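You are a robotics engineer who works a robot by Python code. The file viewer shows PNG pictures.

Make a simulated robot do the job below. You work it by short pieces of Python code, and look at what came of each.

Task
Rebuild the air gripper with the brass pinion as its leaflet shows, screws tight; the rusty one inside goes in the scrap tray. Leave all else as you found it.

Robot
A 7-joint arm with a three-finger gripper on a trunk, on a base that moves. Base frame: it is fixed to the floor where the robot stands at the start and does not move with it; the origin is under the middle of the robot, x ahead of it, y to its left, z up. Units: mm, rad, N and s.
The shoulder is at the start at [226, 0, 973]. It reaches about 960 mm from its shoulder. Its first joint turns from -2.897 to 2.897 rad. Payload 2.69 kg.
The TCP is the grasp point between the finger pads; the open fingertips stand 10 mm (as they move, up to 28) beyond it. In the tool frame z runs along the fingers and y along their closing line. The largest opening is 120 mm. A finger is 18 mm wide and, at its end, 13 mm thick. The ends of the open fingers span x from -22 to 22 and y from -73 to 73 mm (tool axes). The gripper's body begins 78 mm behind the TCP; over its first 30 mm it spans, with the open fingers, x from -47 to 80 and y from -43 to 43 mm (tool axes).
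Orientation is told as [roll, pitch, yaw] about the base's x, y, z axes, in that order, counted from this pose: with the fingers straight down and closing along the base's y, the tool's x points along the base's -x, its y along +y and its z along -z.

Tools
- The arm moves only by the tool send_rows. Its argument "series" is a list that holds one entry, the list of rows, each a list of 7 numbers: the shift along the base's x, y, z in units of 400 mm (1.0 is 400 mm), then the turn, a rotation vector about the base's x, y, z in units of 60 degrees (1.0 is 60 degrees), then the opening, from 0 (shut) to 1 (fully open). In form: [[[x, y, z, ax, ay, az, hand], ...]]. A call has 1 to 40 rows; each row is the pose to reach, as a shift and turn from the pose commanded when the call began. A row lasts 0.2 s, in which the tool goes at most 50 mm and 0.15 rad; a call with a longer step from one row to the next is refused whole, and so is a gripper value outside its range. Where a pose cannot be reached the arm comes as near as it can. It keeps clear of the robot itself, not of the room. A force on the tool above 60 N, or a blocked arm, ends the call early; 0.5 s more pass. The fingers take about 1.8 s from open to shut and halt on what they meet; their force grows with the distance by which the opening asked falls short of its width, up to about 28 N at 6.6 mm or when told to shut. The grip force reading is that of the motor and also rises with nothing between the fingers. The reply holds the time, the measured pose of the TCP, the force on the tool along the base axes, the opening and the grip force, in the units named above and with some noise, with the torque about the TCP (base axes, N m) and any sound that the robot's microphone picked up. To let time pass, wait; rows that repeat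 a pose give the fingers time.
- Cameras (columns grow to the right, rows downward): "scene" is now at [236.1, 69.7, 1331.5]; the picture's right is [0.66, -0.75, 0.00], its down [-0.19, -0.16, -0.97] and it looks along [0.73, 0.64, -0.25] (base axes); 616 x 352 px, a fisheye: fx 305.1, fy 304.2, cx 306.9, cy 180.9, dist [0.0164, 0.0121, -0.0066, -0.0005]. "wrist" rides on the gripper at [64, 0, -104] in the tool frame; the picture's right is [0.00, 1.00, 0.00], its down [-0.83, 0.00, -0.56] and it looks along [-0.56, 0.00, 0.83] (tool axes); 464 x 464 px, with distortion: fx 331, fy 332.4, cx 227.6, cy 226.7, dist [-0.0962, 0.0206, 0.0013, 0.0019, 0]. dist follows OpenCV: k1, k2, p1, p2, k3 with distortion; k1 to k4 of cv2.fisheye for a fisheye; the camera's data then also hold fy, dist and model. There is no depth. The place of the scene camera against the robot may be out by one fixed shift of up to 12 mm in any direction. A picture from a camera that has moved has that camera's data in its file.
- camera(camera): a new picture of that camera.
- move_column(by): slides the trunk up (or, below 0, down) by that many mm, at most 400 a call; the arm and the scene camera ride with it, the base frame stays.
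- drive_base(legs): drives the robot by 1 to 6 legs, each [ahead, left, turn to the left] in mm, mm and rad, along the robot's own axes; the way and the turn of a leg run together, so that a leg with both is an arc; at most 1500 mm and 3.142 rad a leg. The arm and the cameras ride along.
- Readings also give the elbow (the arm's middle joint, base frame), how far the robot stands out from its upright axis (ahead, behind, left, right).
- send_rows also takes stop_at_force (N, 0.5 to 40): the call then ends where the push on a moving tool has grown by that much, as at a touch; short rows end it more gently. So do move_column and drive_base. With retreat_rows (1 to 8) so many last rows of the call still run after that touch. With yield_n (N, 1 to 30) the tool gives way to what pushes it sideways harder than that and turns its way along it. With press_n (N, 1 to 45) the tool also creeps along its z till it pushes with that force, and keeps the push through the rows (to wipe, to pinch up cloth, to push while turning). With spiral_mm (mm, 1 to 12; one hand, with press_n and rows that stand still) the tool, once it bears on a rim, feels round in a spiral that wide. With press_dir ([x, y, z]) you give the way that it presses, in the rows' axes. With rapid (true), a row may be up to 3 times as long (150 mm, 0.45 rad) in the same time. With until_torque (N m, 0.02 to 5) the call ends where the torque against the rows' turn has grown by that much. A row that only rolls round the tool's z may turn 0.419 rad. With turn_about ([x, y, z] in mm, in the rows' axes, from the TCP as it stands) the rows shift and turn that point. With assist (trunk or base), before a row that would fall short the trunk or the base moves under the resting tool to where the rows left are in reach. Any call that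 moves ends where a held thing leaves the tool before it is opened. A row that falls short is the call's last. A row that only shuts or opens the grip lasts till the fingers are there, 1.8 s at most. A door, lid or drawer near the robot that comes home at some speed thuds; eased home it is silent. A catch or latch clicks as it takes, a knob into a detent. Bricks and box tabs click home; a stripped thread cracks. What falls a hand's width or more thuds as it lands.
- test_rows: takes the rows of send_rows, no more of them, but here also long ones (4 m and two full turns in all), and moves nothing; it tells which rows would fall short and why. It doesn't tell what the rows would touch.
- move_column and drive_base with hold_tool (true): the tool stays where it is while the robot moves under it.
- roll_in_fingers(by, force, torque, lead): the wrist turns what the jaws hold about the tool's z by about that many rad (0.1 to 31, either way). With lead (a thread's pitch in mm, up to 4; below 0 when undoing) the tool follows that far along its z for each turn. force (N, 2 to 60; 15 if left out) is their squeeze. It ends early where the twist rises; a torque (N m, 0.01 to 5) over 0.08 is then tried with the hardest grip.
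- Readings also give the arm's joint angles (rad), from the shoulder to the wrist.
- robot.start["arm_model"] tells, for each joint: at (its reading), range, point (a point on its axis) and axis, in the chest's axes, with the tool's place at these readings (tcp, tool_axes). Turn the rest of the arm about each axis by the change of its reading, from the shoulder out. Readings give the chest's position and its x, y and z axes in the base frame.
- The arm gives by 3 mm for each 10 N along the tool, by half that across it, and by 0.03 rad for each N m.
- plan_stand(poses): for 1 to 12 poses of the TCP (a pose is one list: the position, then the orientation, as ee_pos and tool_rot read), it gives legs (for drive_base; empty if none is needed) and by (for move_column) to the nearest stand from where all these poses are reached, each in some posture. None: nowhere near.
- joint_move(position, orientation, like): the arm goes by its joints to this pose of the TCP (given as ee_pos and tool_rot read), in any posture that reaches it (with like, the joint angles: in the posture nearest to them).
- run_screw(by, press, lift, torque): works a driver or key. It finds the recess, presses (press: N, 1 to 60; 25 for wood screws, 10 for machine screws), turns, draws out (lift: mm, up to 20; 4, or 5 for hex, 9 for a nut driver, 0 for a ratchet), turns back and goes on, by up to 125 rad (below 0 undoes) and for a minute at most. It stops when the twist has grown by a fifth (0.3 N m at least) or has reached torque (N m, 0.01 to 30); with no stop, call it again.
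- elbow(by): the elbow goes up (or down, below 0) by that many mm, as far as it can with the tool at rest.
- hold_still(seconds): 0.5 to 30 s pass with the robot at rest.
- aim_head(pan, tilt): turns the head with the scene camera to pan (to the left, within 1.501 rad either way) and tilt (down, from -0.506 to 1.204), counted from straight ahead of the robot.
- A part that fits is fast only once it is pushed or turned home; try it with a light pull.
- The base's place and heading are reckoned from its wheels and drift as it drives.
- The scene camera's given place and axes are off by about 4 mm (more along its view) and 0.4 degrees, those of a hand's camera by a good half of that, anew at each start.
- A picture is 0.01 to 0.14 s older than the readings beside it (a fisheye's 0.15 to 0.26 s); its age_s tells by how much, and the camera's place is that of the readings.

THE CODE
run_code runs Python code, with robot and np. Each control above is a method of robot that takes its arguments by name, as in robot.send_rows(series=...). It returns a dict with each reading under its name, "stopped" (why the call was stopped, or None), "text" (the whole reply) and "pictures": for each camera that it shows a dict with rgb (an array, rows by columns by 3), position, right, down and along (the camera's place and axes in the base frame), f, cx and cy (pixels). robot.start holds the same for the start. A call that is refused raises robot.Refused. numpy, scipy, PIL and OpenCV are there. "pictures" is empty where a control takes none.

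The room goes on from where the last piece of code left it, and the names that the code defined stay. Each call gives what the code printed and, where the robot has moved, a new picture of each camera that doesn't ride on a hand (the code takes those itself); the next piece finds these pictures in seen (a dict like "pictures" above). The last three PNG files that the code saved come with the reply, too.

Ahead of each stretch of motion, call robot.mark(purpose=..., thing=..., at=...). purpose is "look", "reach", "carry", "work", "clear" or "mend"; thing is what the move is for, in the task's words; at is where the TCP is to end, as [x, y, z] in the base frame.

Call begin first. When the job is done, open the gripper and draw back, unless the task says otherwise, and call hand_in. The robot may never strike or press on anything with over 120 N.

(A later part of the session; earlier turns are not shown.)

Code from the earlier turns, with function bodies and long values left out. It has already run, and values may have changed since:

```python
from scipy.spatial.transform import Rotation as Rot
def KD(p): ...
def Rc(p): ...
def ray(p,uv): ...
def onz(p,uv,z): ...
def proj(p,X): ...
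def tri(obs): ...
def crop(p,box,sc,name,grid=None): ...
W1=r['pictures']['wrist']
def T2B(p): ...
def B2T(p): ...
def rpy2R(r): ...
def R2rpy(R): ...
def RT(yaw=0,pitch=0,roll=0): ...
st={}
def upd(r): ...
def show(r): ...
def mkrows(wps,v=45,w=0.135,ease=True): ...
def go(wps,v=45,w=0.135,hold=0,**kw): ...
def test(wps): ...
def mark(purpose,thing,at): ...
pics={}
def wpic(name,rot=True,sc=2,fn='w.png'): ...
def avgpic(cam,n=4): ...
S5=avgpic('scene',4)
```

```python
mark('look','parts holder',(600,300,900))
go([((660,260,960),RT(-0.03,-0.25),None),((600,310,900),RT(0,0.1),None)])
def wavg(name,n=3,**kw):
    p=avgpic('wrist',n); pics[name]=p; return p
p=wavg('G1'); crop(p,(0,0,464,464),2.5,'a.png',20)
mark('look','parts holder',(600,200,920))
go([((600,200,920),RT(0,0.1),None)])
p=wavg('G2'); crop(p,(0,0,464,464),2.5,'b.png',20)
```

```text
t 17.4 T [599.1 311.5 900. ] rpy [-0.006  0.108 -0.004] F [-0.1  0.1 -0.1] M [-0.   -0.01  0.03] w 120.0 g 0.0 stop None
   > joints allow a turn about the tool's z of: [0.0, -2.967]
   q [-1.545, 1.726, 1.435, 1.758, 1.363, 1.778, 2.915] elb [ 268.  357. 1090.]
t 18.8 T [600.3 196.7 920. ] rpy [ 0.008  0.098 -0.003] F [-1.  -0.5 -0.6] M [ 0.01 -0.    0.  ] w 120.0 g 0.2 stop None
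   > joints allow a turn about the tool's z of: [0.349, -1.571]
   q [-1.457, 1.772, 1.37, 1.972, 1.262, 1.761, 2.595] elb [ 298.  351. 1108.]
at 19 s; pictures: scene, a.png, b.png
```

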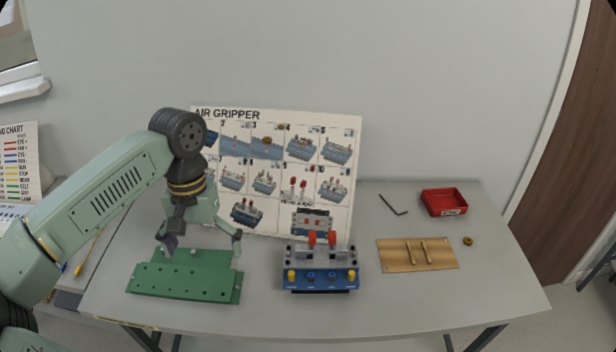

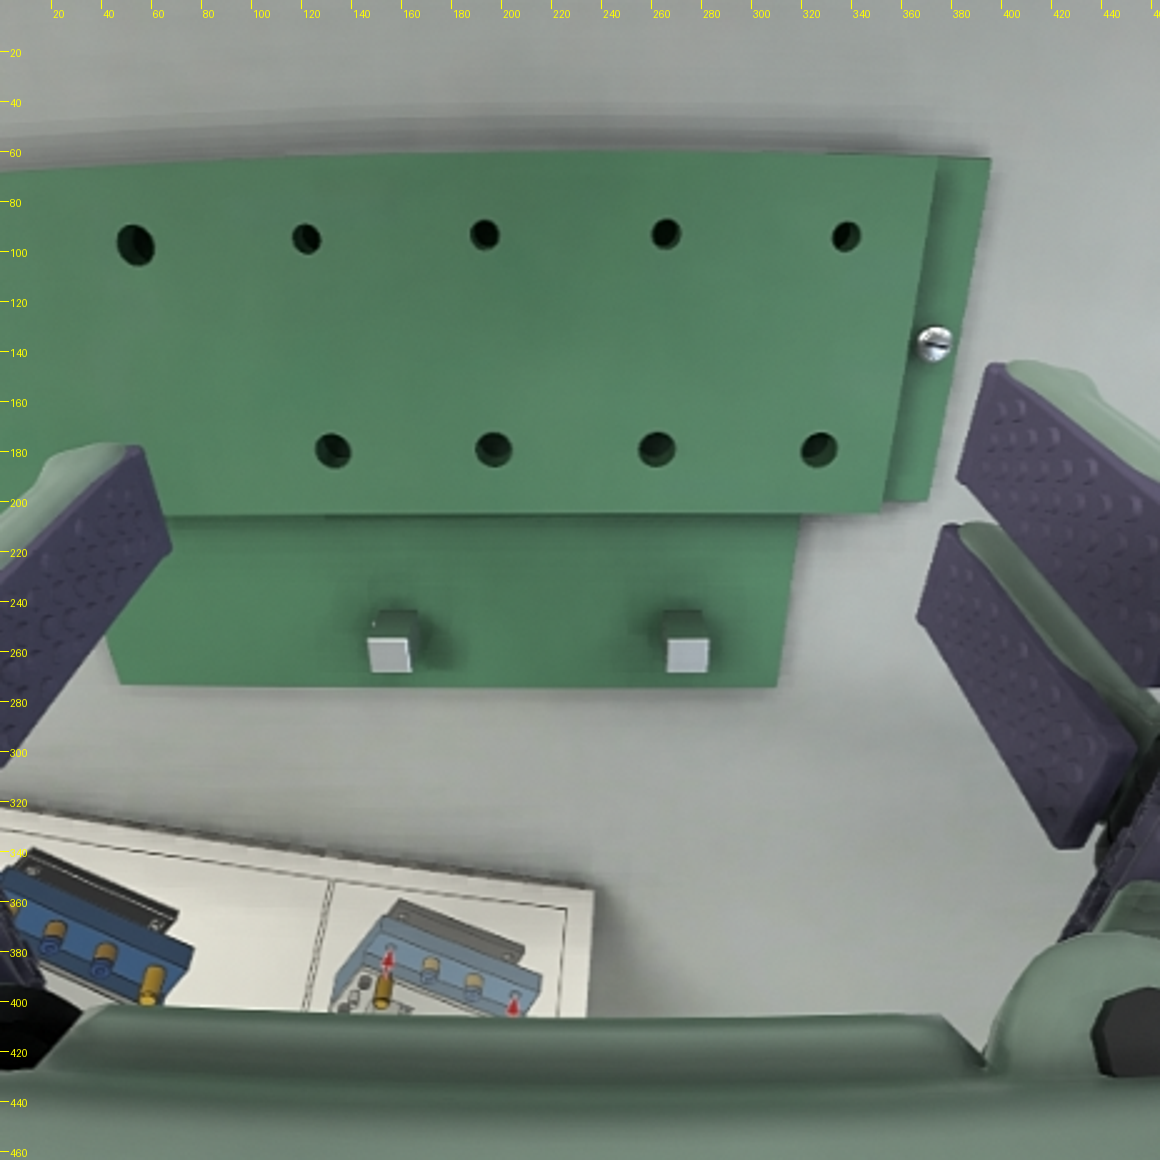

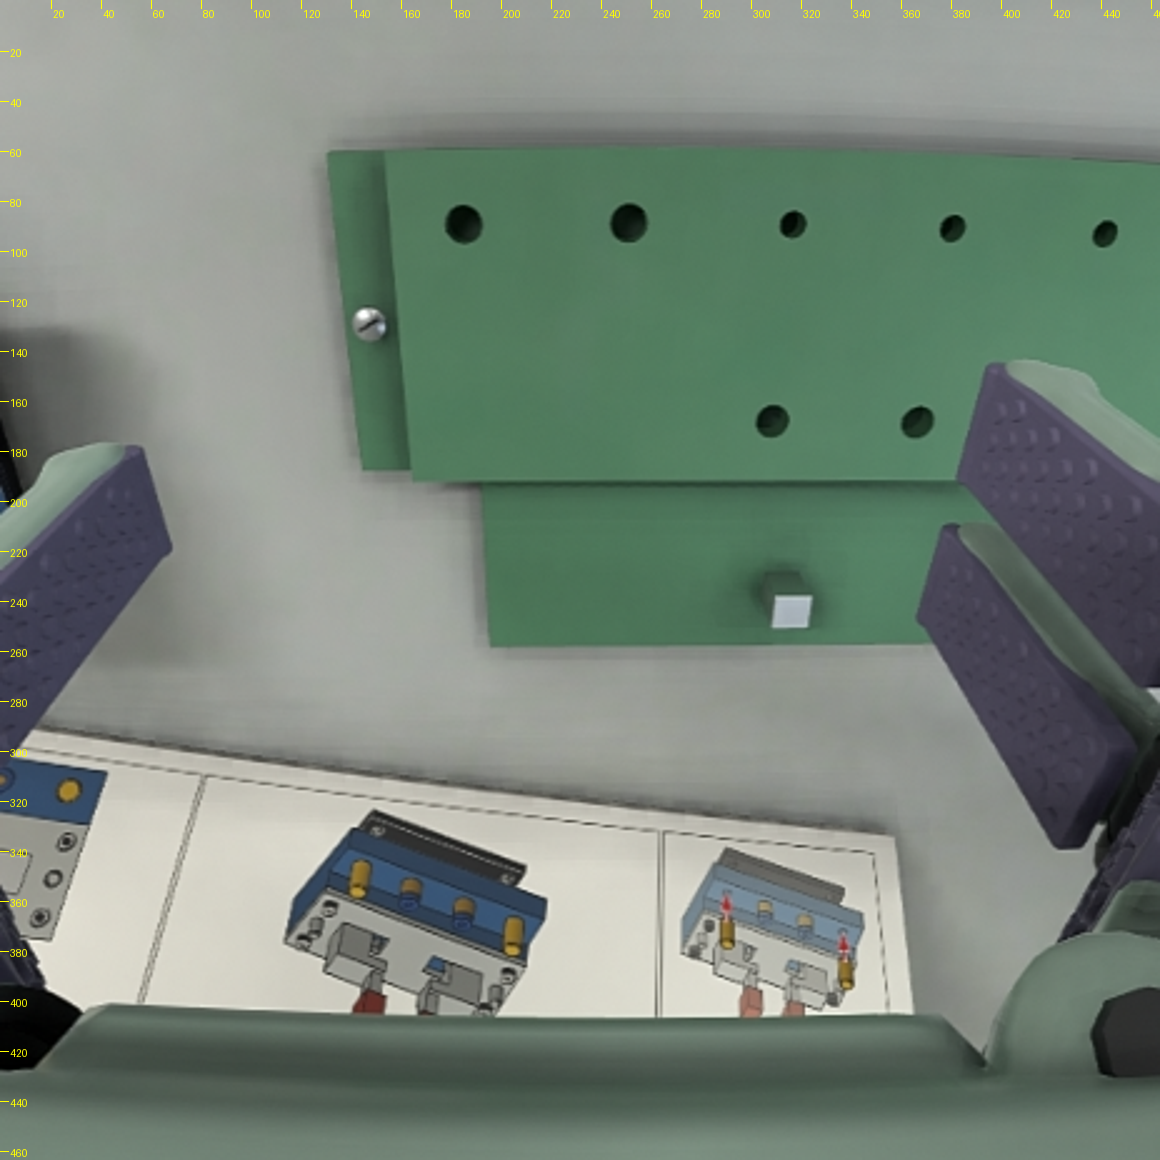

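```python
def blob(p,uv,rad=12,dark=True,ch=1,thr=None):
    u,v=int(round(uv[0])),int(round(uv[1])); a=p['rgb'][v-rad:v+rad+1,u-rad:u+rad+1].astype(float)
    a=a[...,ch] if ch is not None else a.mean(2)
    bg=np.median(np.r_[a[0],a[-1],a[:,0],a[:,-1]])
    if dark: t=thr or bg*0.72; w=np.clip((t-a)/(0.16*bg)+.5,0,1)
    else: t=thr or (bg+a.max())/2; w=np.clip((a-t)/(0.3*(a.max()-bg))+.5,0,1)
    yy,xx=np.mgrid[-rad:rad+1,-rad:rad+1]
    return np.array([u+(w*xx).sum()/w.sum(),v+(w*yy).sum()/w.sum()]), 2*np.sqrt(w.sum()/np.pi)
G1,G2=pics['G1'],pics['G2']
pairs=[((53,97),(251,88)),((122,94),(316,89)),((193,93),(380,90)),((265,93),(441,93)),((132,179),(308,167)),((197,179),(366,168))]
for a,b in pairs:
    (a,da),(b,db)=blob(G1,a),blob(G2,b); X,e=tri([(G1,a),(G2,b)]); print(B2T(X),e,round(da*np.dot(X-G1['position'],G1['along'])/331,1))
for a,b in [((146,254),(308.5,237)),((162.5,254),(323.7,237)),((164,267.5),(322.5,250)),((147.5,267.5),(307.5,250)),((166,243),(319,228.5))]:
    X,e=tri([(G1,a),(G2,b)]); print('post',B2T(X),e)
X,e=tri([(G1,(47.5,272.5)),(G2,(195,257.5))]); print('plate',B2T(X),e)
X,e=tri([(G1,(236.5,355.5)),(G2,(357,334))]); print('leaf',B2T(X),e)
crop(G1,(135,230,295,280),8,'a.png',10);crop(G2,(290,215,340,265),12,'b.png',10)
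```

```text
[565.04 211.74 817.53] [array([0.1, 0.3]), array([-0. , -0.3])] 8.6
[564.89 251.43 817.84] [array([0. , 0.3]), array([-0. , -0.3])] 6.4
[564.75 290.99 818.03] [array([0. , 0.5]), array([ 0. , -0.4])] 6.6
[564.55 330.4  818.48] [array([-0. ,  0.4]), array([ 0.1, -0.3])] 6.6
[614.35 251.52 817.77] [array([0. , 0.5]), array([-0. , -0.5])] 8.6
[614.14 291.09 818.05] [array([0. , 0.5]), array([-0. , -0.4])] 8.8
post [663.38 255.64 824.27] [array([0. , 0.3]), array([-0. , -0.3])]
post [663.37 266.68 824.27] [array([0. , 0.4]), array([-0. , -0.4])]
post [673.52 266.92 825.3 ] [array([0. , 0.6]), array([-0.1, -0.6])]
post [673.34 255.77 825.59] [array([0. , 0.5]), array([-0.1, -0.5])]
post [663.45 266.71 810.59] [array([0.1, 0.9]), array([-0.1, -0.9])]
plate [690.75 172.03 808.44] [array([0. , 0.4]), array([-0.1, -0.4])]
leaf [773.11 317.13 812.06] [array([0.1, 0.7]), array([-0.1, -0.6])]
at 19 s; pictures: a.png, b.png
```

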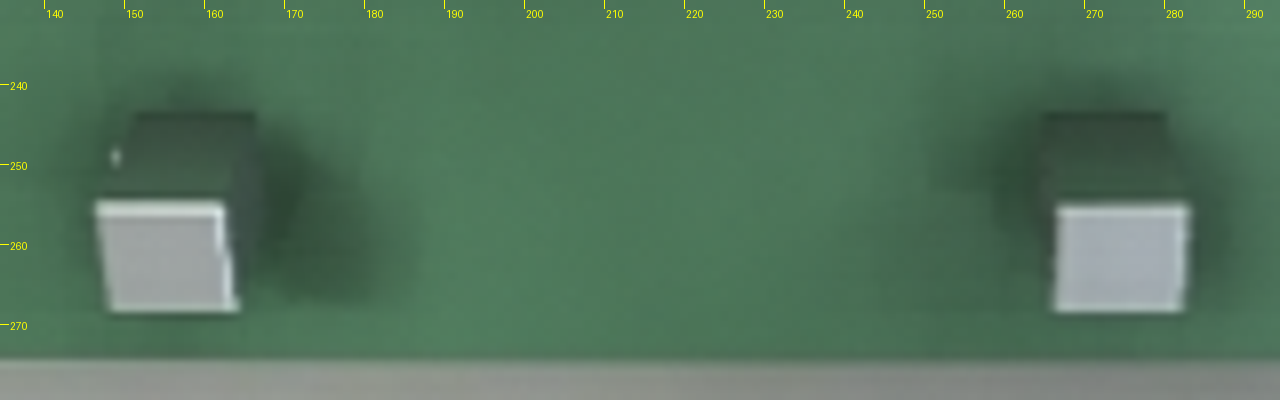

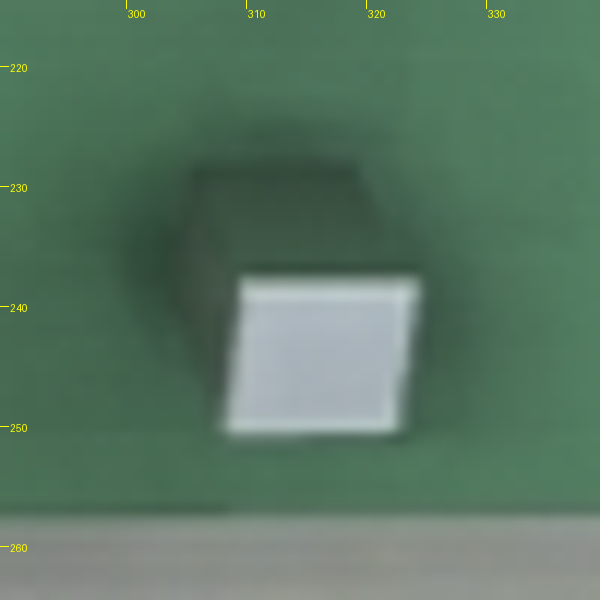

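```python
for n,a,b in [('padL',(311.5,231),(314,212)),('padR',(331.5,231),(266,212)),('scrFL',(287,261),(356,151)),('scrFR',(354,261),(210,149))]:
    X,e=tri([(S5,a),(W1,b)]); print(n,B2T(X),e)
mark('reach','left jaw',(590,45,990))
go([((595,150,975),RT(0,0.1),None),((590,45,990),RT(0,0.1),None)])
p=wavg('U1'); crop(p,(0,0,464,464),2.5,'a.png',20)
```

```text
padL [647.98  -4.58 923.98] [array([1.2, 1.6]), array([2.8, 3.6])]
padR [649.44 -43.39 922.48] [array([1.6, 1.5]), array([3.7, 3.5])]
scrFL [614.    41.27 873.39] [array([1.7, 1.9]), array([3.7, 3.9])]
scrFR [610.19 -89.04 880.83] [array([2.6, 0.8]), array([5.8, 2.2])]
t 20.7 T [588.7  46.9 990.4] rpy [-0.002  0.097  0.007] F [ 0.4  0.5 -0.8] M [-0.    0.02  0.  ] w 120.0 g 0.1 stop None
   > joints allow a turn about the tool's z of: [0.873, -0.524]
   q [-1.23, 1.932, 1.237, 2.056, 1.018, 1.737, 2.218] elb [ 366.  307. 1170.]
at 21 s; pictures: scene, a.png
```

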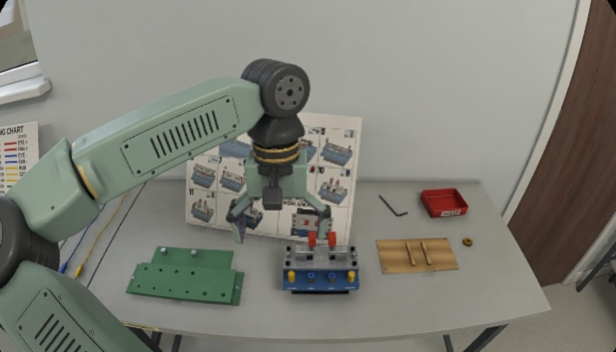

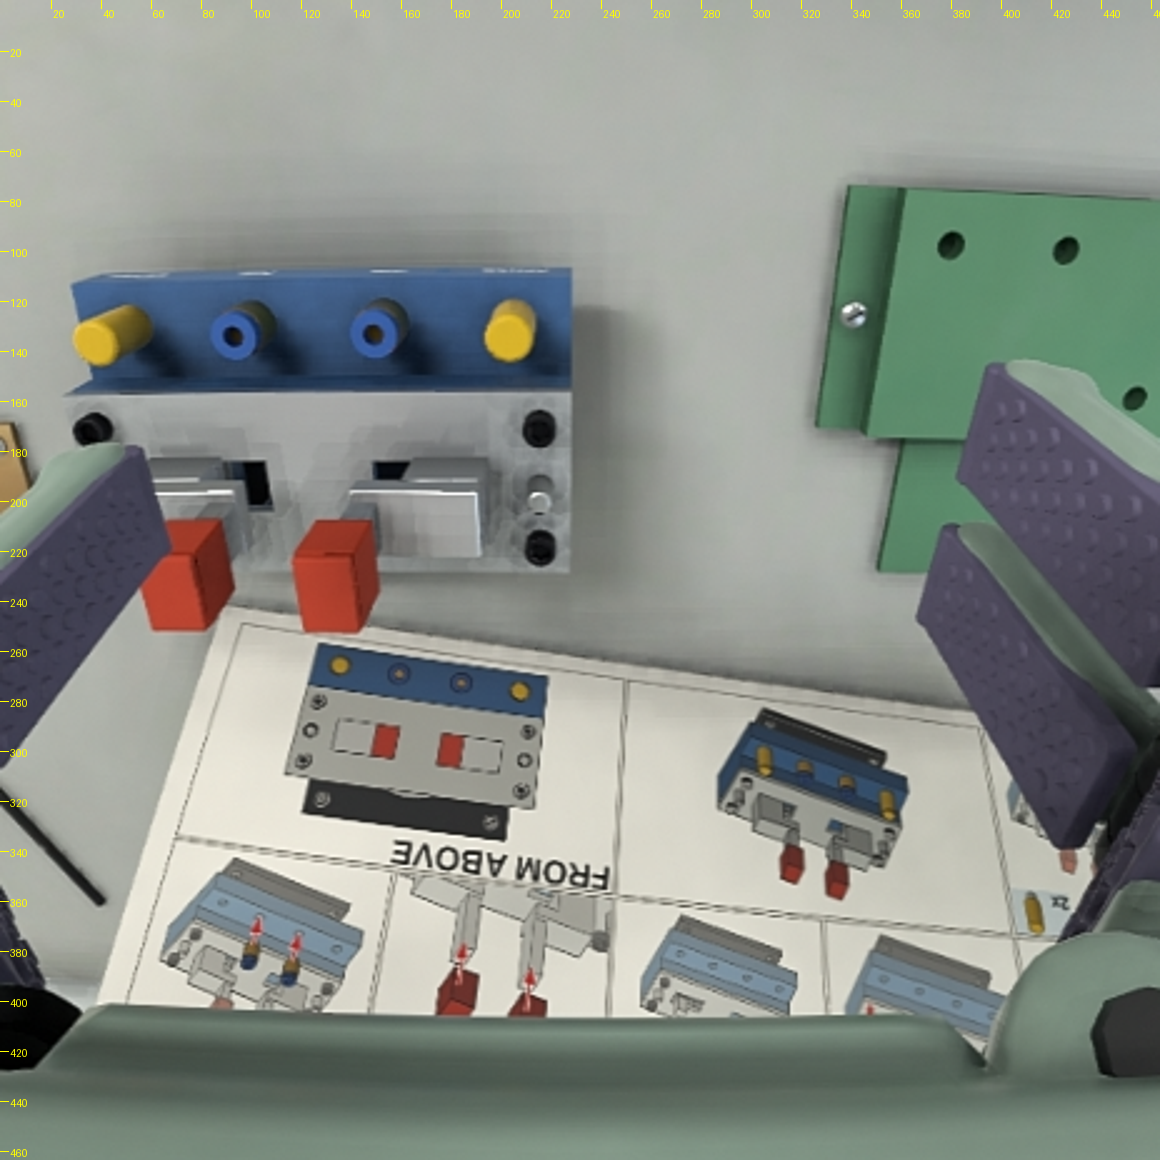

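```python
U1=pics['U1']
crop(U1,(100,150,240,260),8,'a.png',10); crop(W1,(195,130,375,220),7,'b.png',10)
```

```text
at 21 s; pictures: a.png, b.png
```

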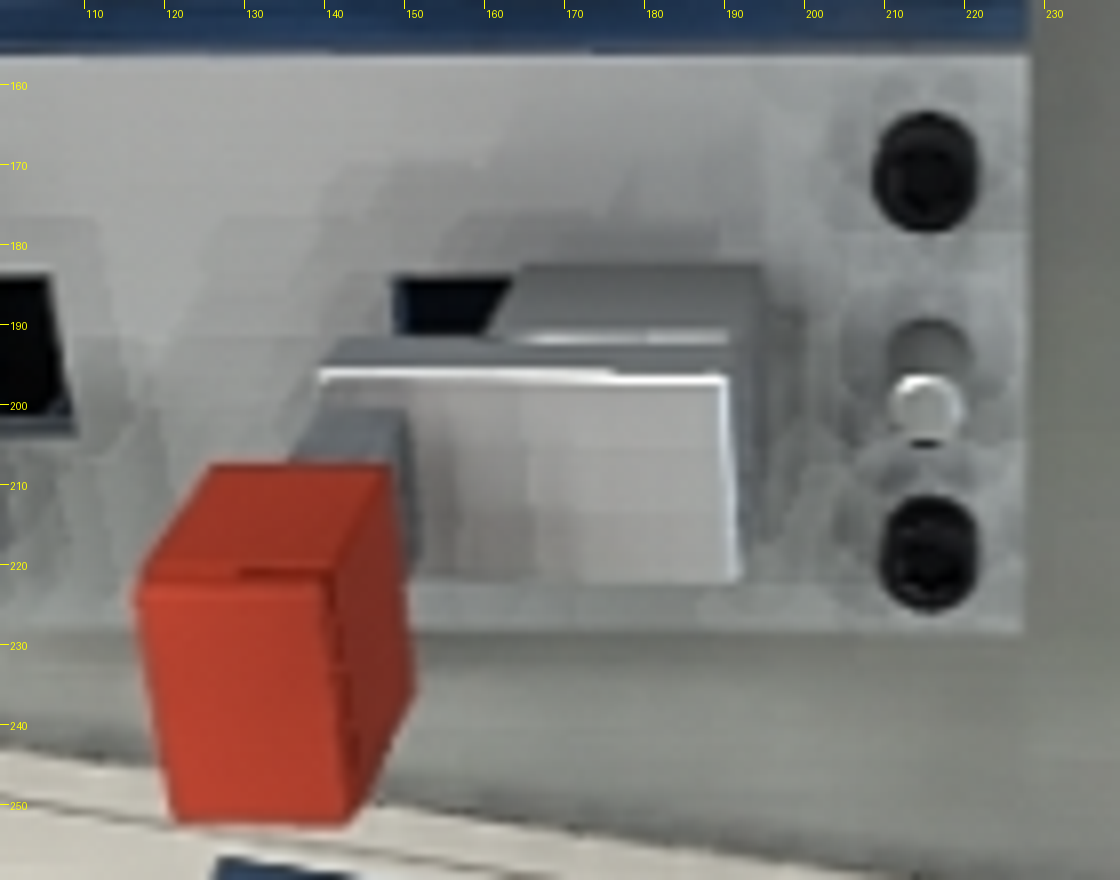

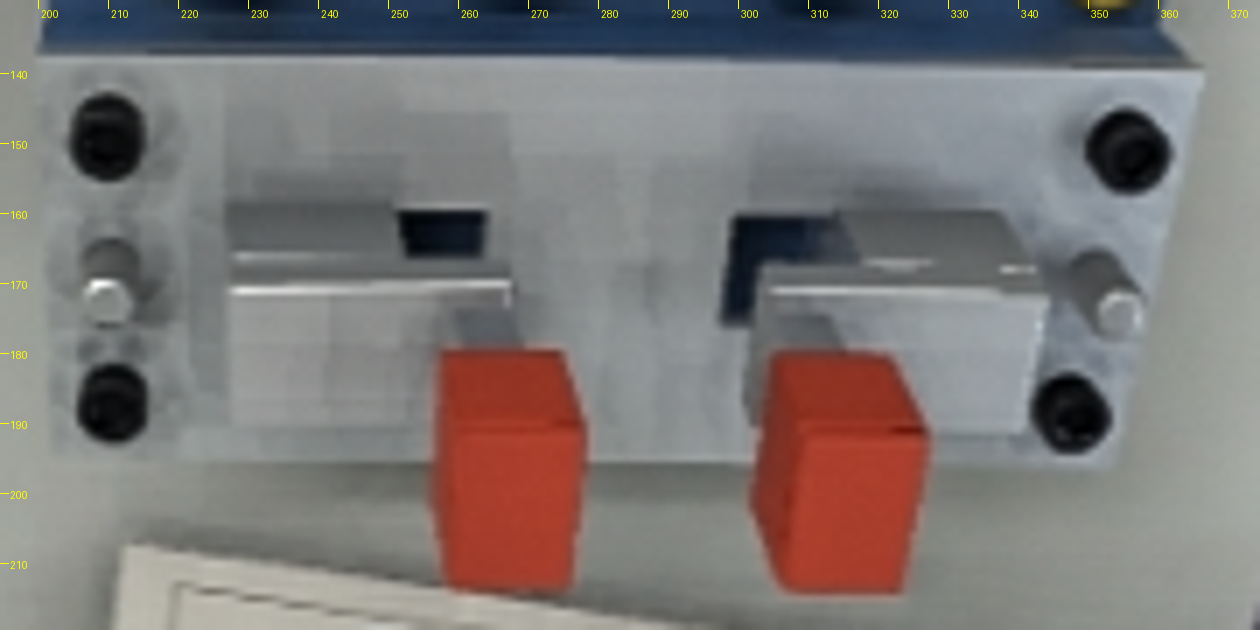

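```python
for n,a,b in [('coverFL',(228,156),(366,139)),('coverBL',(227.5,228.5),(353,196)),('coverFR',(25,157),(199.5,137)),('scrFL',(215.2,171.8),(356,151.5)),('scrBL',(215.7,220),(347.8,189)),('scrFR',(36,171.5),(209.8,149.7)),('dowL',(215.2,200.3),(354.7,174.3)),
 ('jawFLtop',(190.2,196.3),(344.5,171)),('jawBLtop',(192,222),(340.5,191.5)),('jawFRtop',(139,195.8),(304,170.5)),('jawFLbot',(194.5,182.5),(337.5,159.7)),('jawFRbot',(164.5,182.5),(313.5,159.5)),('padFL',(141,221.5),(327.2,191)),('padBL',(143,253),(323.3,214.3)),('padBR',(121,252.5),(306,214.3)),('padFLbot',(148,207.3),(321.5,180)),('slotL',(148.3,183.7),(299,160)),('slotR',(105.5,183.5),(264,159.5)),('padR_BL',(80,251.5),(276,214)),('padR_BR',(60.5,251),(258,213.7)),('fit1',(149,133),(308.5,120)),('fit2',(92.5,134),(262.5,119.5)),('sil',(203,135.5),(353,122))]:
    X,e=tri([(U1,a),(W1,b)]); print(n,B2T(X),e)
```

```text
coverFL [602.11  46.79 866.45] [array([ 0.1, -1.1]), array([-0.2,  0.9])]
coverBL [660.62  47.06 867.18] [array([ 0. , -1.1]), array([-0. ,  0.9])]
coverFR [ 602.46 -103.96  867.82] [array([ 0. , -0.6]), array([-0. ,  0.5])]
scrFL [612.15  37.72 872.14] [array([ 0.1, -1. ]), array([-0.1,  0.8])]
scrBL [650.32  37.89 872.56] [array([ 0. , -1.2]), array([-0.1,  1. ])]
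scrFR [612.02 -94.63 873.39] [array([ 0. , -0.4]), array([-0. ,  0.3])]
dowL [630.84  37.89 880.36] [array([ 0.1, -0.9]), array([-0.1,  0.7])]
jawFLtop [621.28  21.78 895.57] [array([ 0.1, -1.2]), array([-0.1,  1. ])]
jawBLtop [640.86  22.21 895.39] [array([ 0. , -0.8]), array([-0. ,  0.6])]
jawFRtop [621.95 -13.09 894.26] [array([ 0. , -0.9]), array([-0.1,  0.7])]
jawFLbot [620.85  22.48 871.16] [array([ 0.1, -0.9]), array([-0.1,  0.8])]
jawFRbot [621.31   0.27 870.6 ] [array([ 0.1, -0.8]), array([-0.1,  0.7])]
padFL [621.49  -2.71 932.51] [array([ 0. , -1.2]), array([-0. ,  0.9])]
padBL [640.75  -3.08 935.26] [array([-0. , -1.4]), array([0. , 1.1])]
padBR [641.29 -16.61 934.46] [array([ 0. , -1.2]), array([0. , 0.9])]
padFLbot [621.31  -2.67 913.78] [array([ 0. , -1.1]), array([-0.1,  0.8])]
slotL [623.19 -12.49 868.09] [array([ 0.1, -0.9]), array([-0.1,  0.7])]
slotR [623.1  -45.05 868.36] [array([ 0. , -0.8]), array([-0. ,  0.7])]
padR_BL [639.88 -40.73 936.55] [array([ 0. , -0.9]), array([0. , 0.7])]
padR_BR [641.45 -54.44 933.88] [array([ 0. , -0.9]), array([0. , 0.7])]
fit1 [585.89  -8.67 867.61] [array([ 0.1, -0.7]), array([-0.1,  0.6])]
fit2 [586.11 -48.93 868.41] [array([ 0. , -0.7]), array([-0.1,  0.6])]
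sil [586.    29.51 871.6 ] [array([ 0.2, -1.7]), array([-0.3,  1.4])]
at 21 s; pictures: none, as the robot has not moved
```

```python
Ct=np.array([64,0,-104.]); 
def toolcam(p,pos=None,R=None):
    q=dict(p); R=st['R'] if R is None else R; pos=st['p'] if pos is None else pos
    q['position']=R.T@(p['position']-pos)
    for k in ('right','down','along'): q[k]=R.T@p[k]
    return q
tc=toolcam(U1); print({k:tc[k].round(4).tolist() for k in ('position','right','down','along')})
def ony(p,uv,y):
    d=ray(p,uv); o=p['position']; return o+d*(y-o[1])/d[1]
for uv,y in [((56.5,178),-60),((68.5,219),-60),((394.5,145),60),((382,191),60),((377,209.5),60),((366.5,246),60)]: print(ony(tc,uv,y))
mark('reach','left jaw',(631,11,985))
go([((631,8,985),RT(np.pi/2,0),44)],hold=1)
p=wavg('U2'); crop(p,(0,0,464,464),2.5,'a.png',20)
```

```text
{'position': [63.2428, -0.9951, -103.3592], 'right': [0.0048, 1.0, -0.0011], 'down': [-0.8321, 0.0034, -0.5547], 'along': [-0.5547, 0.0037, 0.8321]}
[ 15.27 -60.    -1.38]
[ -1.49 -60.    -1.37]
[23.3  60.   10.42]
[ 4.54 60.   10.31]
[-3.77 60.   10.14]
[-22.14  60.    10.07]
t 23.8 T [631.3   7.5 984.6] rpy [-0.002 -0.001  1.566] F [ 0.5 -0.6  0.5] M [-0.   -0.01  0.01] w 44.1 g 0.1 stop None
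   > joints allow a turn about the tool's z of: [2.443, -3.665]
   q [-1.105, 1.95, 1.279, 2.009, 1.105, 1.655, 0.6] elb [ 403.  285. 1175.]
at 24 s; pictures: scene, a.png
```

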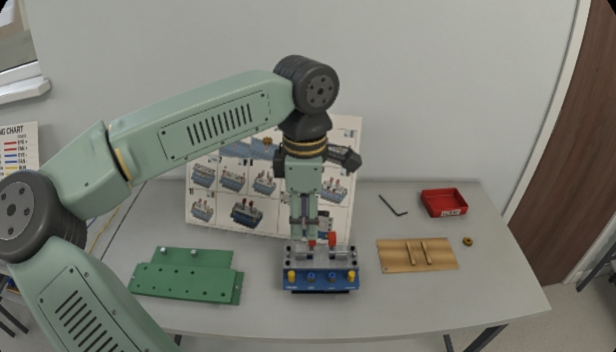

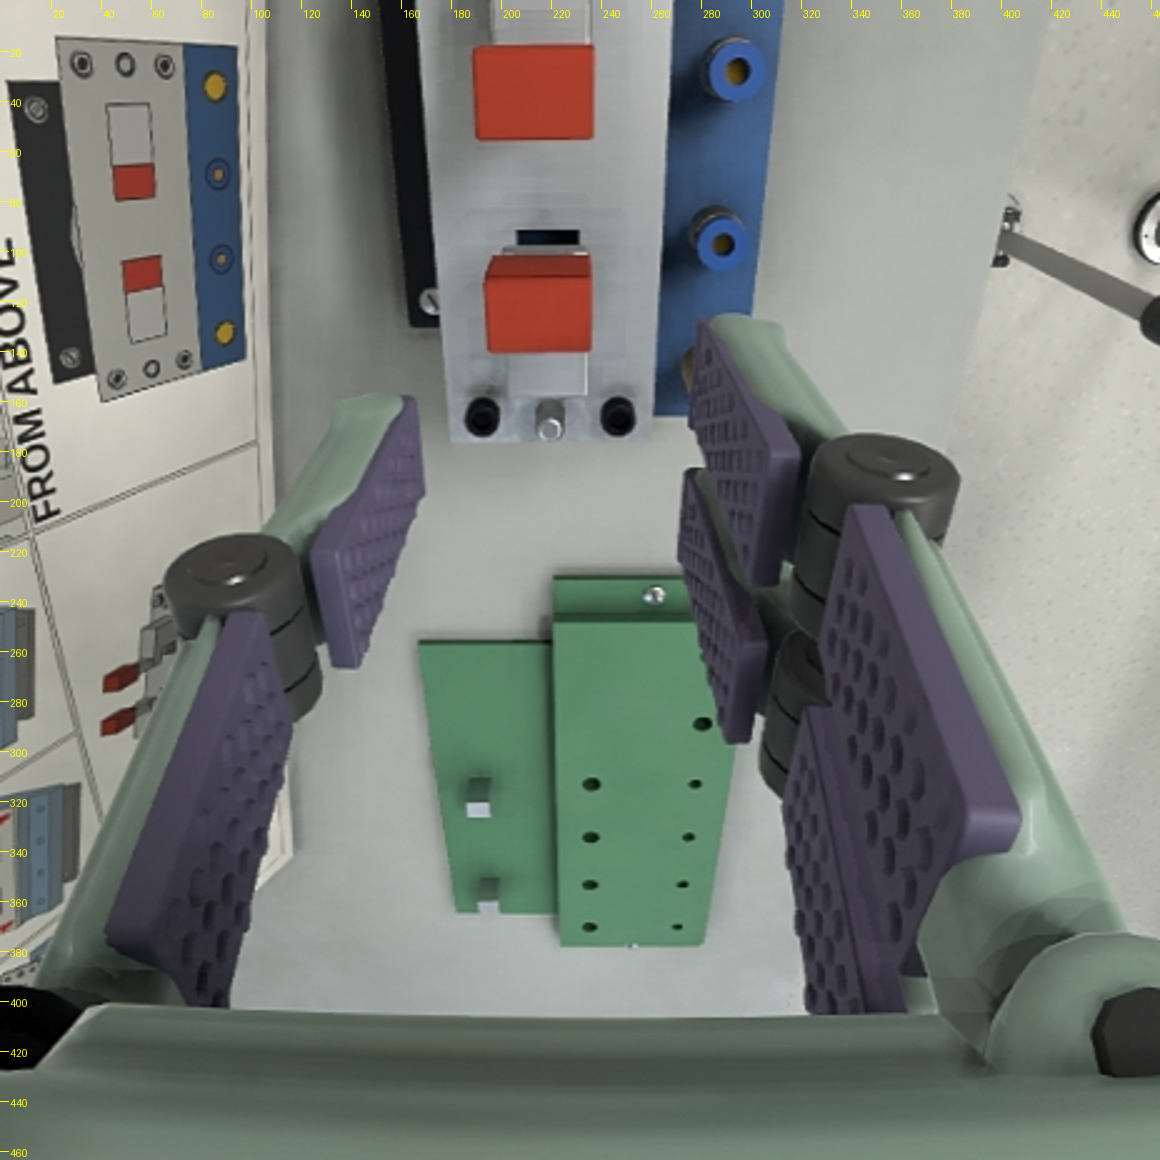

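```python
U2=pics['U2']
crop(U2,(160,0,320,185),6,'a.png',10); crop(U2,(160,220,300,385),7,'b.png',10); crop(U1,(20,100,240,260),6,'c.png',10)
```

```text
at 24 s; pictures: a.png, b.png, c.png
```

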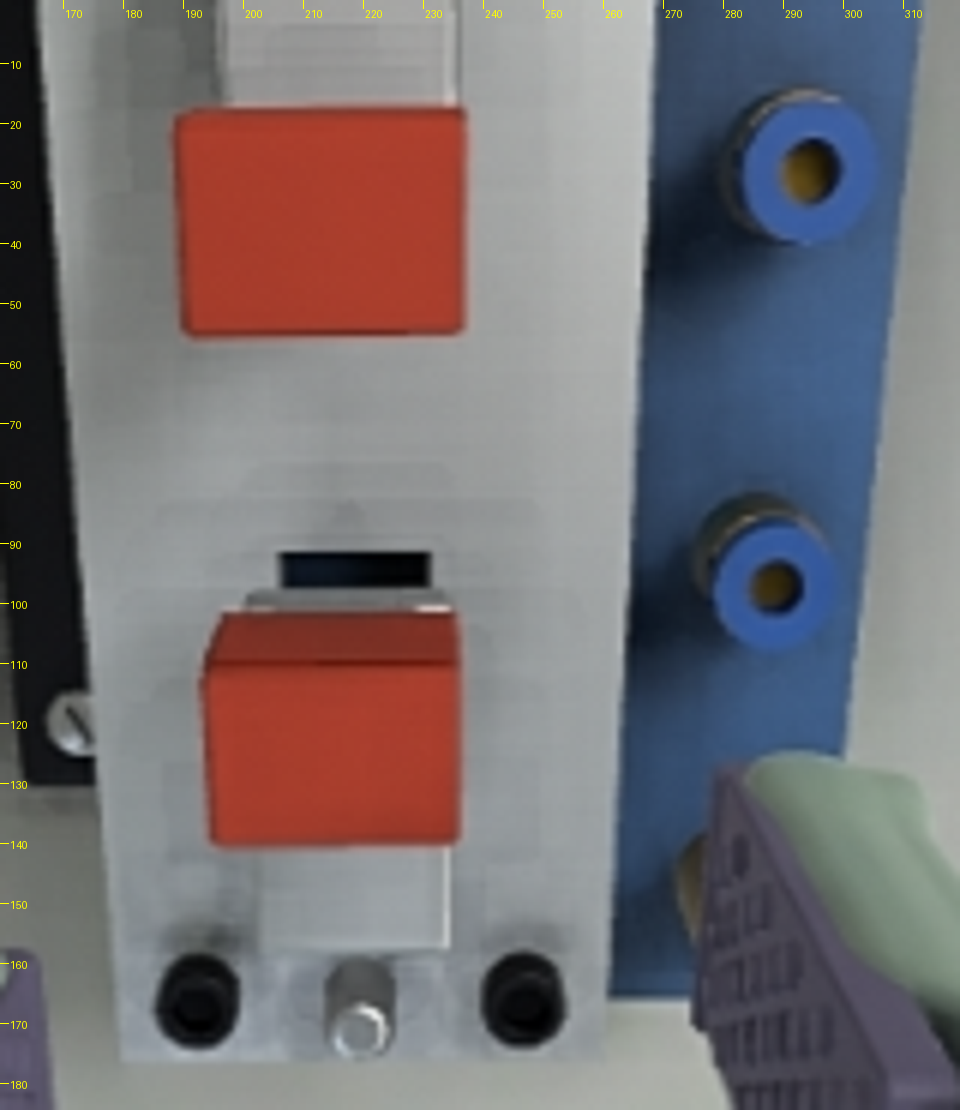

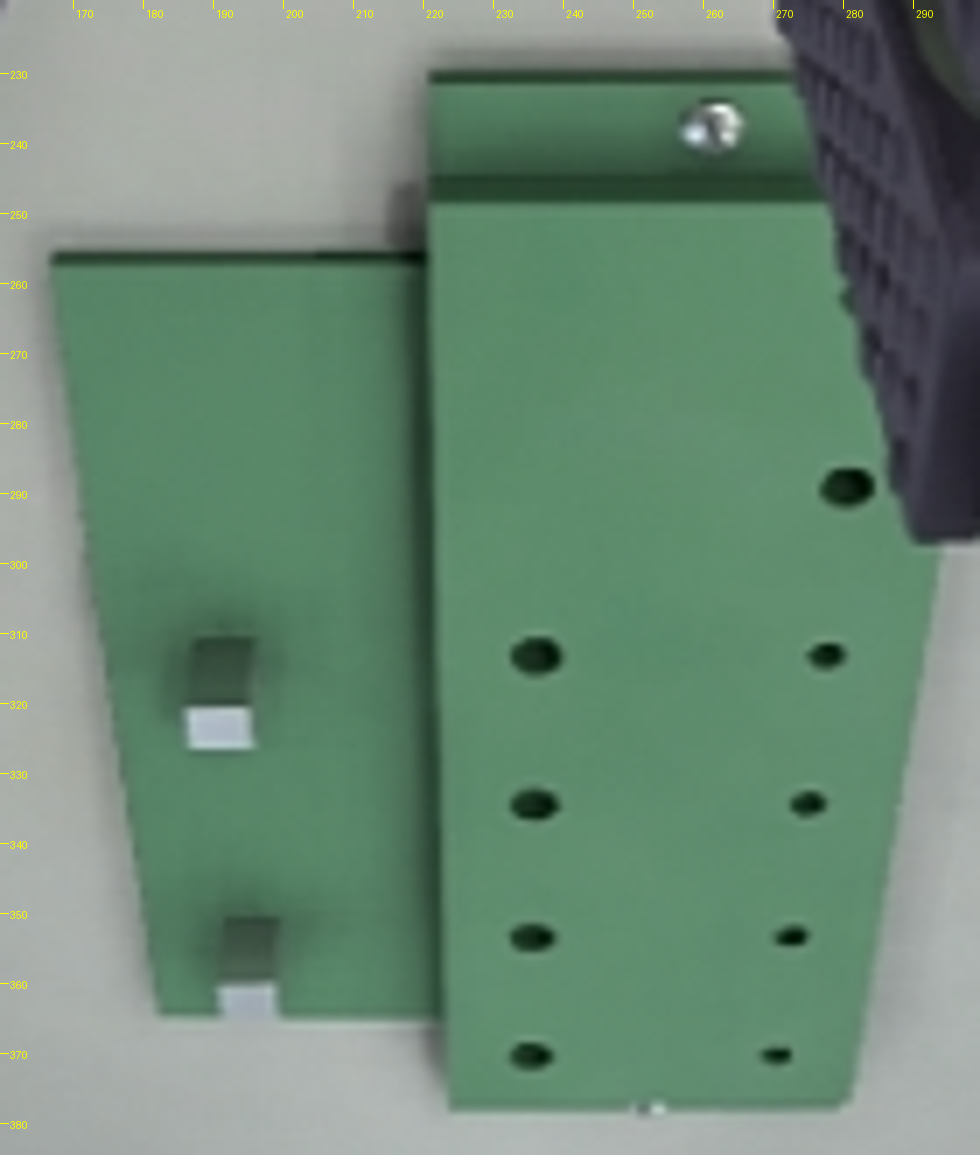

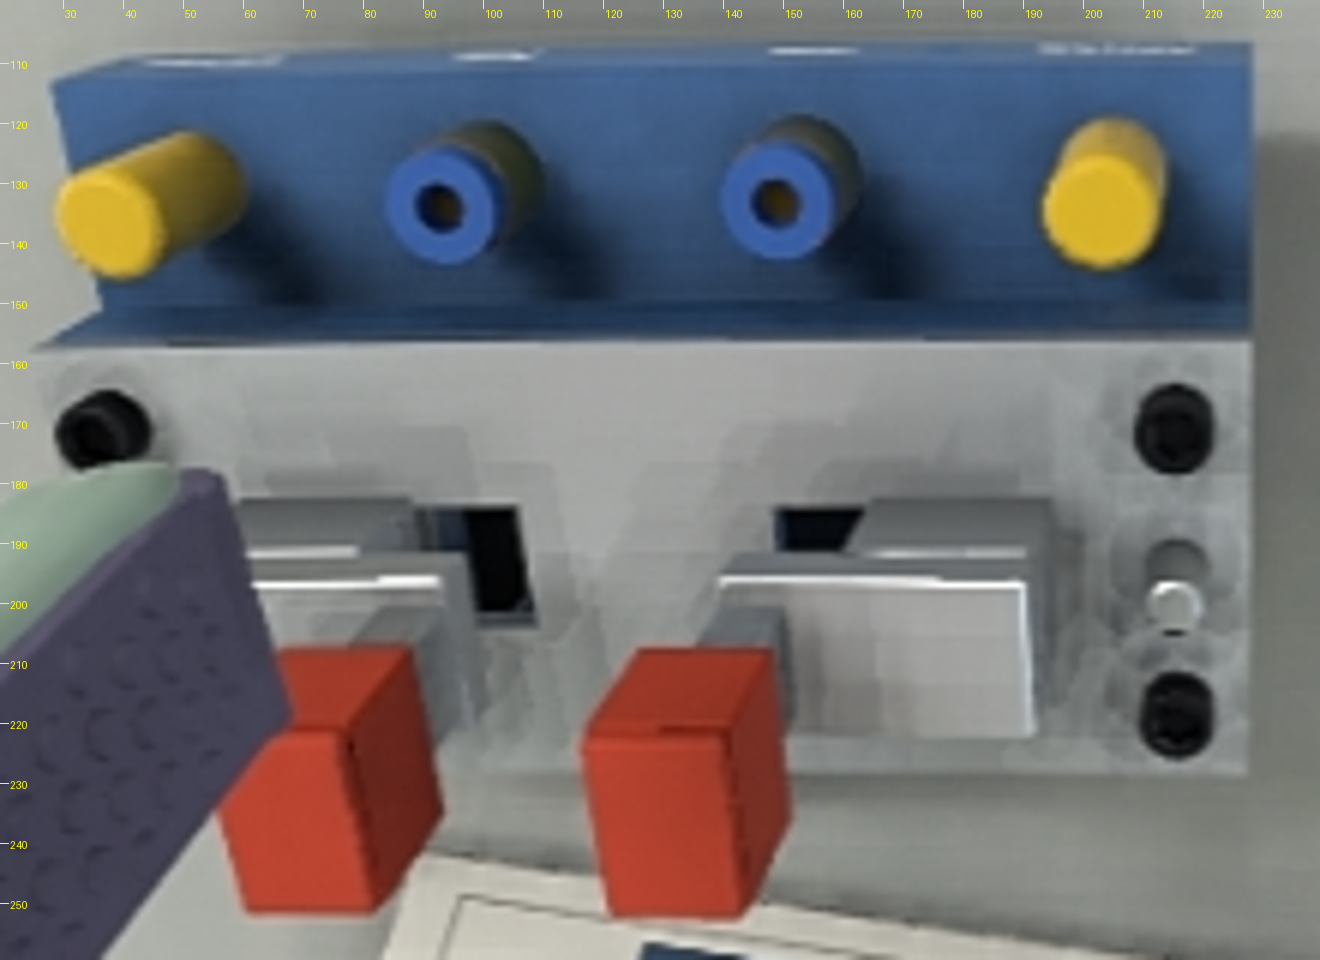

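```python
from scipy.optimize import least_squares
pics['W1']=W1
def c2p(x,y,box,sc): return np.array([x/sc+box[0]-.5,y/sc+box[1]-.5])
OBS={}
def ob(pt,pic,uv): OBS.setdefault(pt,{})[pic]=np.array(uv,float)
def obb(pt,pic,uv,rad=12): ob(pt,pic,blob(pics[pic],uv,rad)[0])
for i,uv in enumerate([(53,97),(122,94),(193,93),(265,93),(337,94)]): obb(f'hf{i+1}','G1',uv)
for i,uv in enumerate([(132,179),(197,179),(262,179),(327,179)]): obb(f'hb{i+2}','G1',uv)
for i,uv in enumerate([(184,88),(251,88),(316,89),(380,90),(441,93)]): obb(f'hf{i}','G2',uv)
for i,uv in enumerate([(308,167),(366,168)]): obb(f'hb{i+2}','G2',uv)
obb('hf0','U1',(379,97),10);obb('hf1','U1',(426,99),10);obb('hb2','U1',(453,158),8)
for i,uv in enumerate([(280.5,289),(277.5,313),(275,334),(272.5,353),(270.3,370)]): obb(f'hf{i+1}','U2',uv,5 if i==0 else 6)
for i,uv in enumerate([(236,313),(236,334),(235.5,353),(235.3,370)]): obb(f'hb{i+2}','U2',uv,7)
ob('post1','G1',c2p(139,256,(135,230),8));ob('post2','G1',c2p(1121,257,(135,230),8));ob('post1','G2',c2p(321,355,(290,215),12))
ob('post1','U2',c2p(219,727,(160,220),7));ob('post2','U2',c2p(247,1002,(160,220),7))
ob('post1','G1',c2p(167,256,(135,230),8))
bU1=((20,100),6); bU2=((160,0),6); bW=((195,130),7)
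for n,xy in dict(fit1=(778,201),fit2=(441,205),dowL=(1174,606),covFL=(1253,340),covBL=(1248,774),padL_FL=(730,731),padL_BL=(743,919),padL_BR=(609,918),padL_FR=(581,733),slotL=(773,505),jawL_FL=(1025,580),jawL_BL=(1035,737),padR_BL=(375,915),padR_BR=(245,913),covFR=(30,348),scrFL=(1175,434),scrBL=(1177,721)).items(): ob(n,'U1',c2p(*xy,*bU1))
for n,xy in dict(fit1=(775,586),fit2=(811,170),dowL=(360,1031),covFL=(604,1061),covBL=(122,1063),padL_FL=(461,846),padL_BL=(210,847),padL_BR=(201,661),padL_FR=(461,659),slotL=(432,551),jawL_FL=(451,948),jawL_BL=(260,949),padR_BL=(182,338),padR_BR=(173,109),scrFL=(524,1006),scrBL=(198,1007)).items(): ob(n,'U2',c2p(*xy,*bU2))
for n,xy in dict(dowL=(1121,313),covFL=(1204,68),covBL=(1113,467),covFR=(36,54),padL_FL=(930,429),padL_BL=(903,595),padL_BR=(780,594),slotL=(733,214),jawL_FL=(1051,291),jawL_BL=(1025,435),padR_BL=(572,593),padR_BR=(445,591),scrFL=(1131,155),scrBL=(1073,417)).items(): ob(n,'W1',c2p(*xy,*bW))
CAL=np.zeros(6)
def fixp(p,c=None,d=None):
    c=CAL if c is None else c
    q=dict(p); R=Rc(p); U,_,Vt=np.linalg.svd(R); R=U@Vt
    pos=p['position']+R@c[:3]; R=R@Rot.from_rotvec(c[3:]/1000).as_matrix()
    if d is not None: pos=pos+d[:3]; R=Rot.from_rotvec(d[3:]/1000).as_matrix()@R
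    q['position']=pos; q['right'],q['down'],q['along']=R.T; return q
PTS={};DEL={}
def BA(sp=0.25,sr=0.6,verbose=True):
    global CAL
    names=[n for n in OBS if len(OBS[n])>=2]; pn=sorted({k for n in names for k in OBS[n]})
    X0=np.array([tri([(fixp(pics[k]),uv) for k,uv in OBS[n].items()])[0] for n in names])
    idx={k:[i for i,n in enumerate(names) if k in OBS[n]] for k in pn}
    uvs={k:np.array([OBS[names[i]][k] for i in idx[k]]) for k in pn}
    def f(x,det=False):
        c=x[:6]; D=x[6:6+6*len(pn)].reshape(-1,6); X=x[6+6*len(pn):].reshape(-1,3)
        res=[(proj(fixp(pics[k],c,D[j]),X[idx[k]])-uvs[k]) for j,k in enumerate(pn)]
        if det: return res
        return np.concatenate([r.ravel()/0.35 for r in res]+[c[:3]/2.5,c[3:]/5,(D[:,:3]/sp).ravel(),(D[:,3:]/sr).ravel()])
    sol=least_squares(f,np.r_[CAL,np.zeros(6*len(pn)),X0.ravel()],loss='soft_l1',f_scale=2)
    x=sol.x; CAL=x[:6]; cov=np.linalg.inv(sol.jac.T@sol.jac)
    print('CAL',CAL,'sd',np.sqrt(np.diag(cov))[:6])
    for j,(k,r) in enumerate(zip(pn,f(x,True))):
        DEL[k]=x[6+6*j:12+6*j]
        if verbose: print(k,'rms',np.sqrt((r**2).mean()).round(2),DEL[k],[names[idx[k][i]] for i in range(len(r)) if np.abs(r[i]).max()>1])
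    for n,X in zip(names,x[6+6*len(pn):].reshape(-1,3)): PTS[n]=B2T(X)
BA()
for n in PTS: print(n,PTS[n])
tc=toolcam(fixp(U2)); print({k:tc[k].round(4).tolist() for k in ('position','right','down','along')})
```

```text
CAL [ 2.8   1.82  3.27 -1.91  0.42  1.5 ] sd [0.39 1.5  2.39 1.49 1.32 1.4 ]
G1 rms 0.09 [ 0.14  0.26  0.18  0.27 -0.25  0.17] []
G2 rms 0.09 [-0.12 -0.31 -0.13 -0.42  0.19 -0.02] []
U1 rms 0.14 [-0.17 -0.12 -0.11 -0.28  0.24  0.03] []
U2 rms 0.19 [-0.02 -0.01 -0.12 -0.09 -0.04  0.05] []
W1 rms 0.21 [ 0.18  0.16  0.19  0.52 -0.29 -0.2 ] []
hf1 [568.57 214.51 814.69]
hf2 [568.47 254.36 815.02]
hf3 [568.38 294.1  815.13]
hf4 [568.23 333.75 815.39]
hf5 [568.14 373.25 816.2 ]
hb2 [618.2  254.41 814.96]
hb3 [618.05 294.16 815.14]
hb4 [617.93 333.86 815.34]
hb5 [617.71 373.56 815.68]
hf0 [568.73 174.65 814.24]
post1 [672.97 264.47 822.28]
post2 [672.77 344.06 822.56]
fit1 [589.46  -5.47 866.37]
fit2 [589.53 -45.61 866.49]
dowL [634.29  40.76 879.7 ]
covFL [605.21  49.83 867.78]
covBL [663.39  49.97 868.02]
padL_FL [624.51   0.66 932.01]
padL_BL [644.45   0.19 933.79]
padL_BR [644.77 -13.88 932.89]
padL_FR [624.82 -13.91 931.85]
slotL [626.39  -9.2  867.91]
jawL_FL [624.53  24.76 894.92]
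jawL_BL [644.15  25.08 894.8 ]
padR_BL [644.7  -37.15 933.65]
padR_BR [644.85 -51.42 932.95]
covFR [ 605.88 -100.41  867.62]
scrFL [615.38  40.72 872.43]
scrBL [653.32  40.78 872.5 ]
{'position': [60.3647, 2.0365, -102.3481], 'right': [0.005, 1.0, -0.0017], 'down': [-0.8312, 0.0033, -0.556], 'along': [-0.556, 0.0042, 0.8312]}
at 24 s; pictures: none, as the robot has not moved
```

```python
crop(U2,(110,110,330,310),6,'a.png',10)
def onx(p,uv,x):
    d=ray(p,uv); o=p['position']; return o+d*(x-o[0])/d[0]
TC=tc
for uv,x in [((68.5,219),-9),((56.5,178),9),((394.5,145),22),((382,191),4),((377,209.5),-4),((366.5,246),-22)]: print(onx(TC,uv,x))
for uv,x in [((169,196),-9),((165.5,158),9),((279,127),22),((275,170),4),((273.5,187),-4),((270,221),-22)]: print(onx(TC,uv,x))
```

```text
[ -9.   -60.95   6.55]
[  9.   -60.85   6.39]
[22.   60.42  6.35]
[ 4.   60.5   6.36]
[-4.   60.53  6.24]
[-22.    60.82   6.68]
[ -9.   -23.14  25.34]
[  9.   -22.86  24.53]
[22.   22.29 24.23]
[ 4.   22.16 24.13]
[-4.   22.21 24.42]
[-22.    22.18  25.6 ]
at 24 s; pictures: a.png
```

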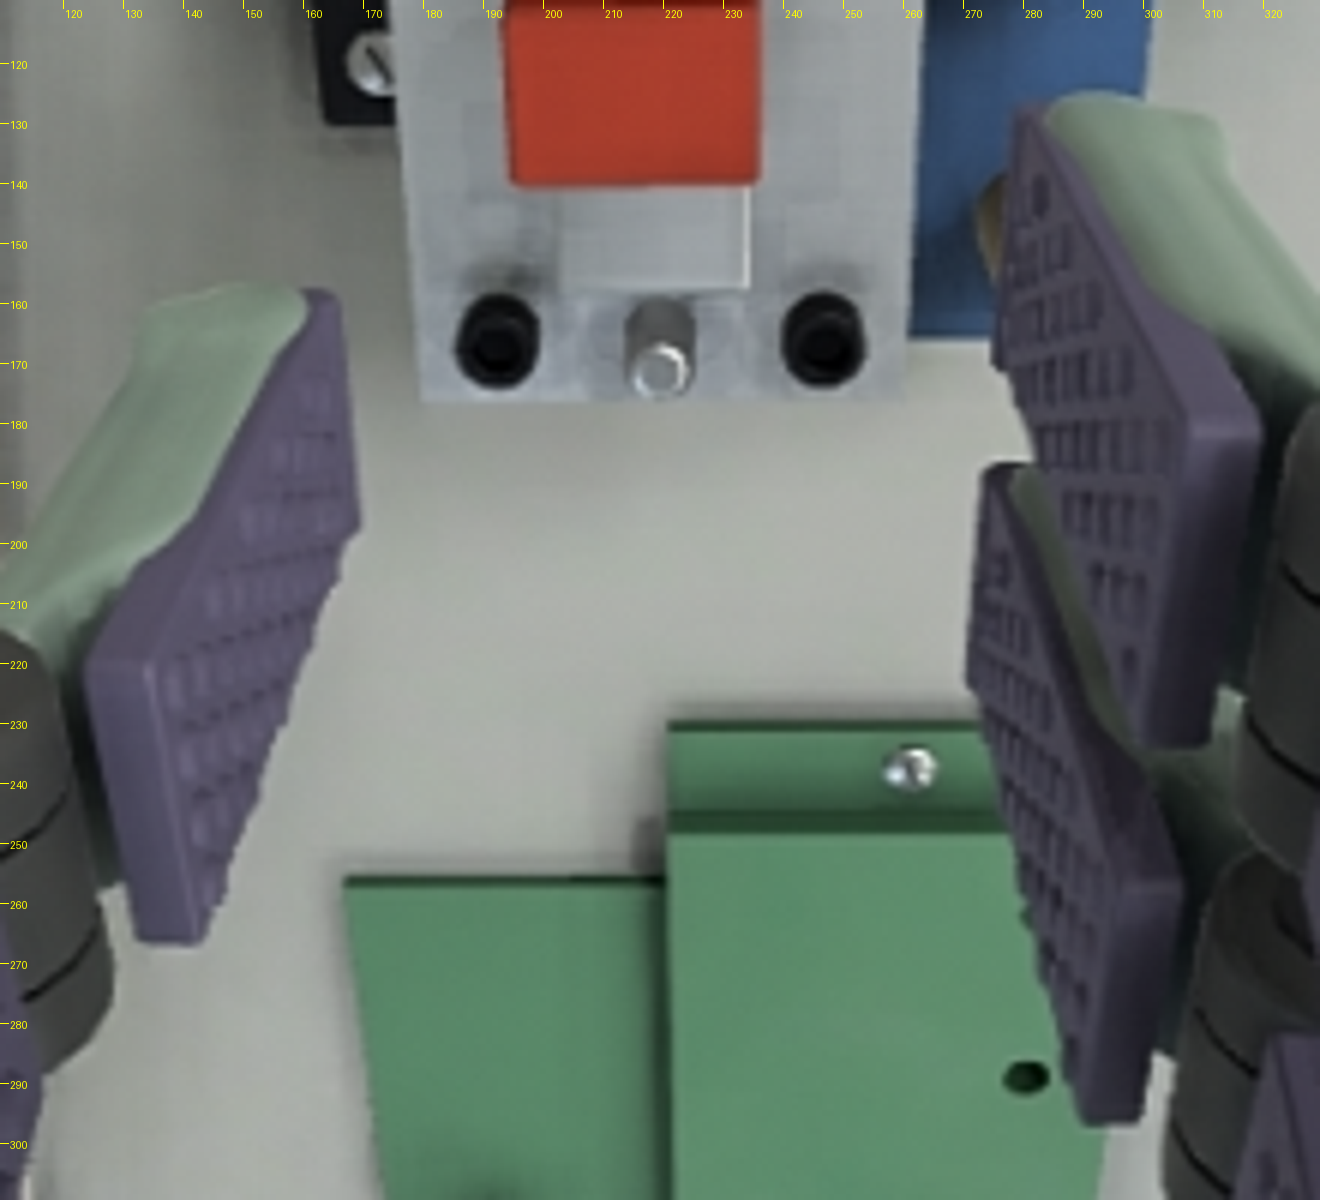

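```python
Y0=0.003
R90=RT(np.pi/2+Y0)
mark('reach','left jaw',(634.4,13,903))
go([((634.4,13,925),R90,36)],v=30)
go([((634.4,13,903),R90,36)],v=12,stop_at_force=8)
p=wavg('J1'); crop(p,(0,0,464,464),2,'a.png',20)
```

```text
t 25.5 T [634.2  12.7 925.1] rpy [0.    0.    1.576] F [-0.5  0.2  0.8] M [0.   0.   0.02] w 36.3 g 0.0 stop None
   > joints allow a turn about the tool's z of: [2.443, -3.665]
   q [-1.108, 1.881, 1.391, 2.072, 1.213, 1.573, 0.581] elb [ 406.  296. 1148.]
t 26.9 T [633.9  13.3 903.1] rpy [0.    0.    1.576] F [0.7 0.2 0.3] M [-0.   -0.01 -0.01] w 36.3 g 0.2 stop None
   > joints allow a turn about the tool's z of: [2.443, -3.665]
   q [-1.107, 1.857, 1.435, 2.089, 1.255, 1.543, 0.574] elb [ 411.  297. 1139.]
at 27 s; pictures: scene, a.png
```

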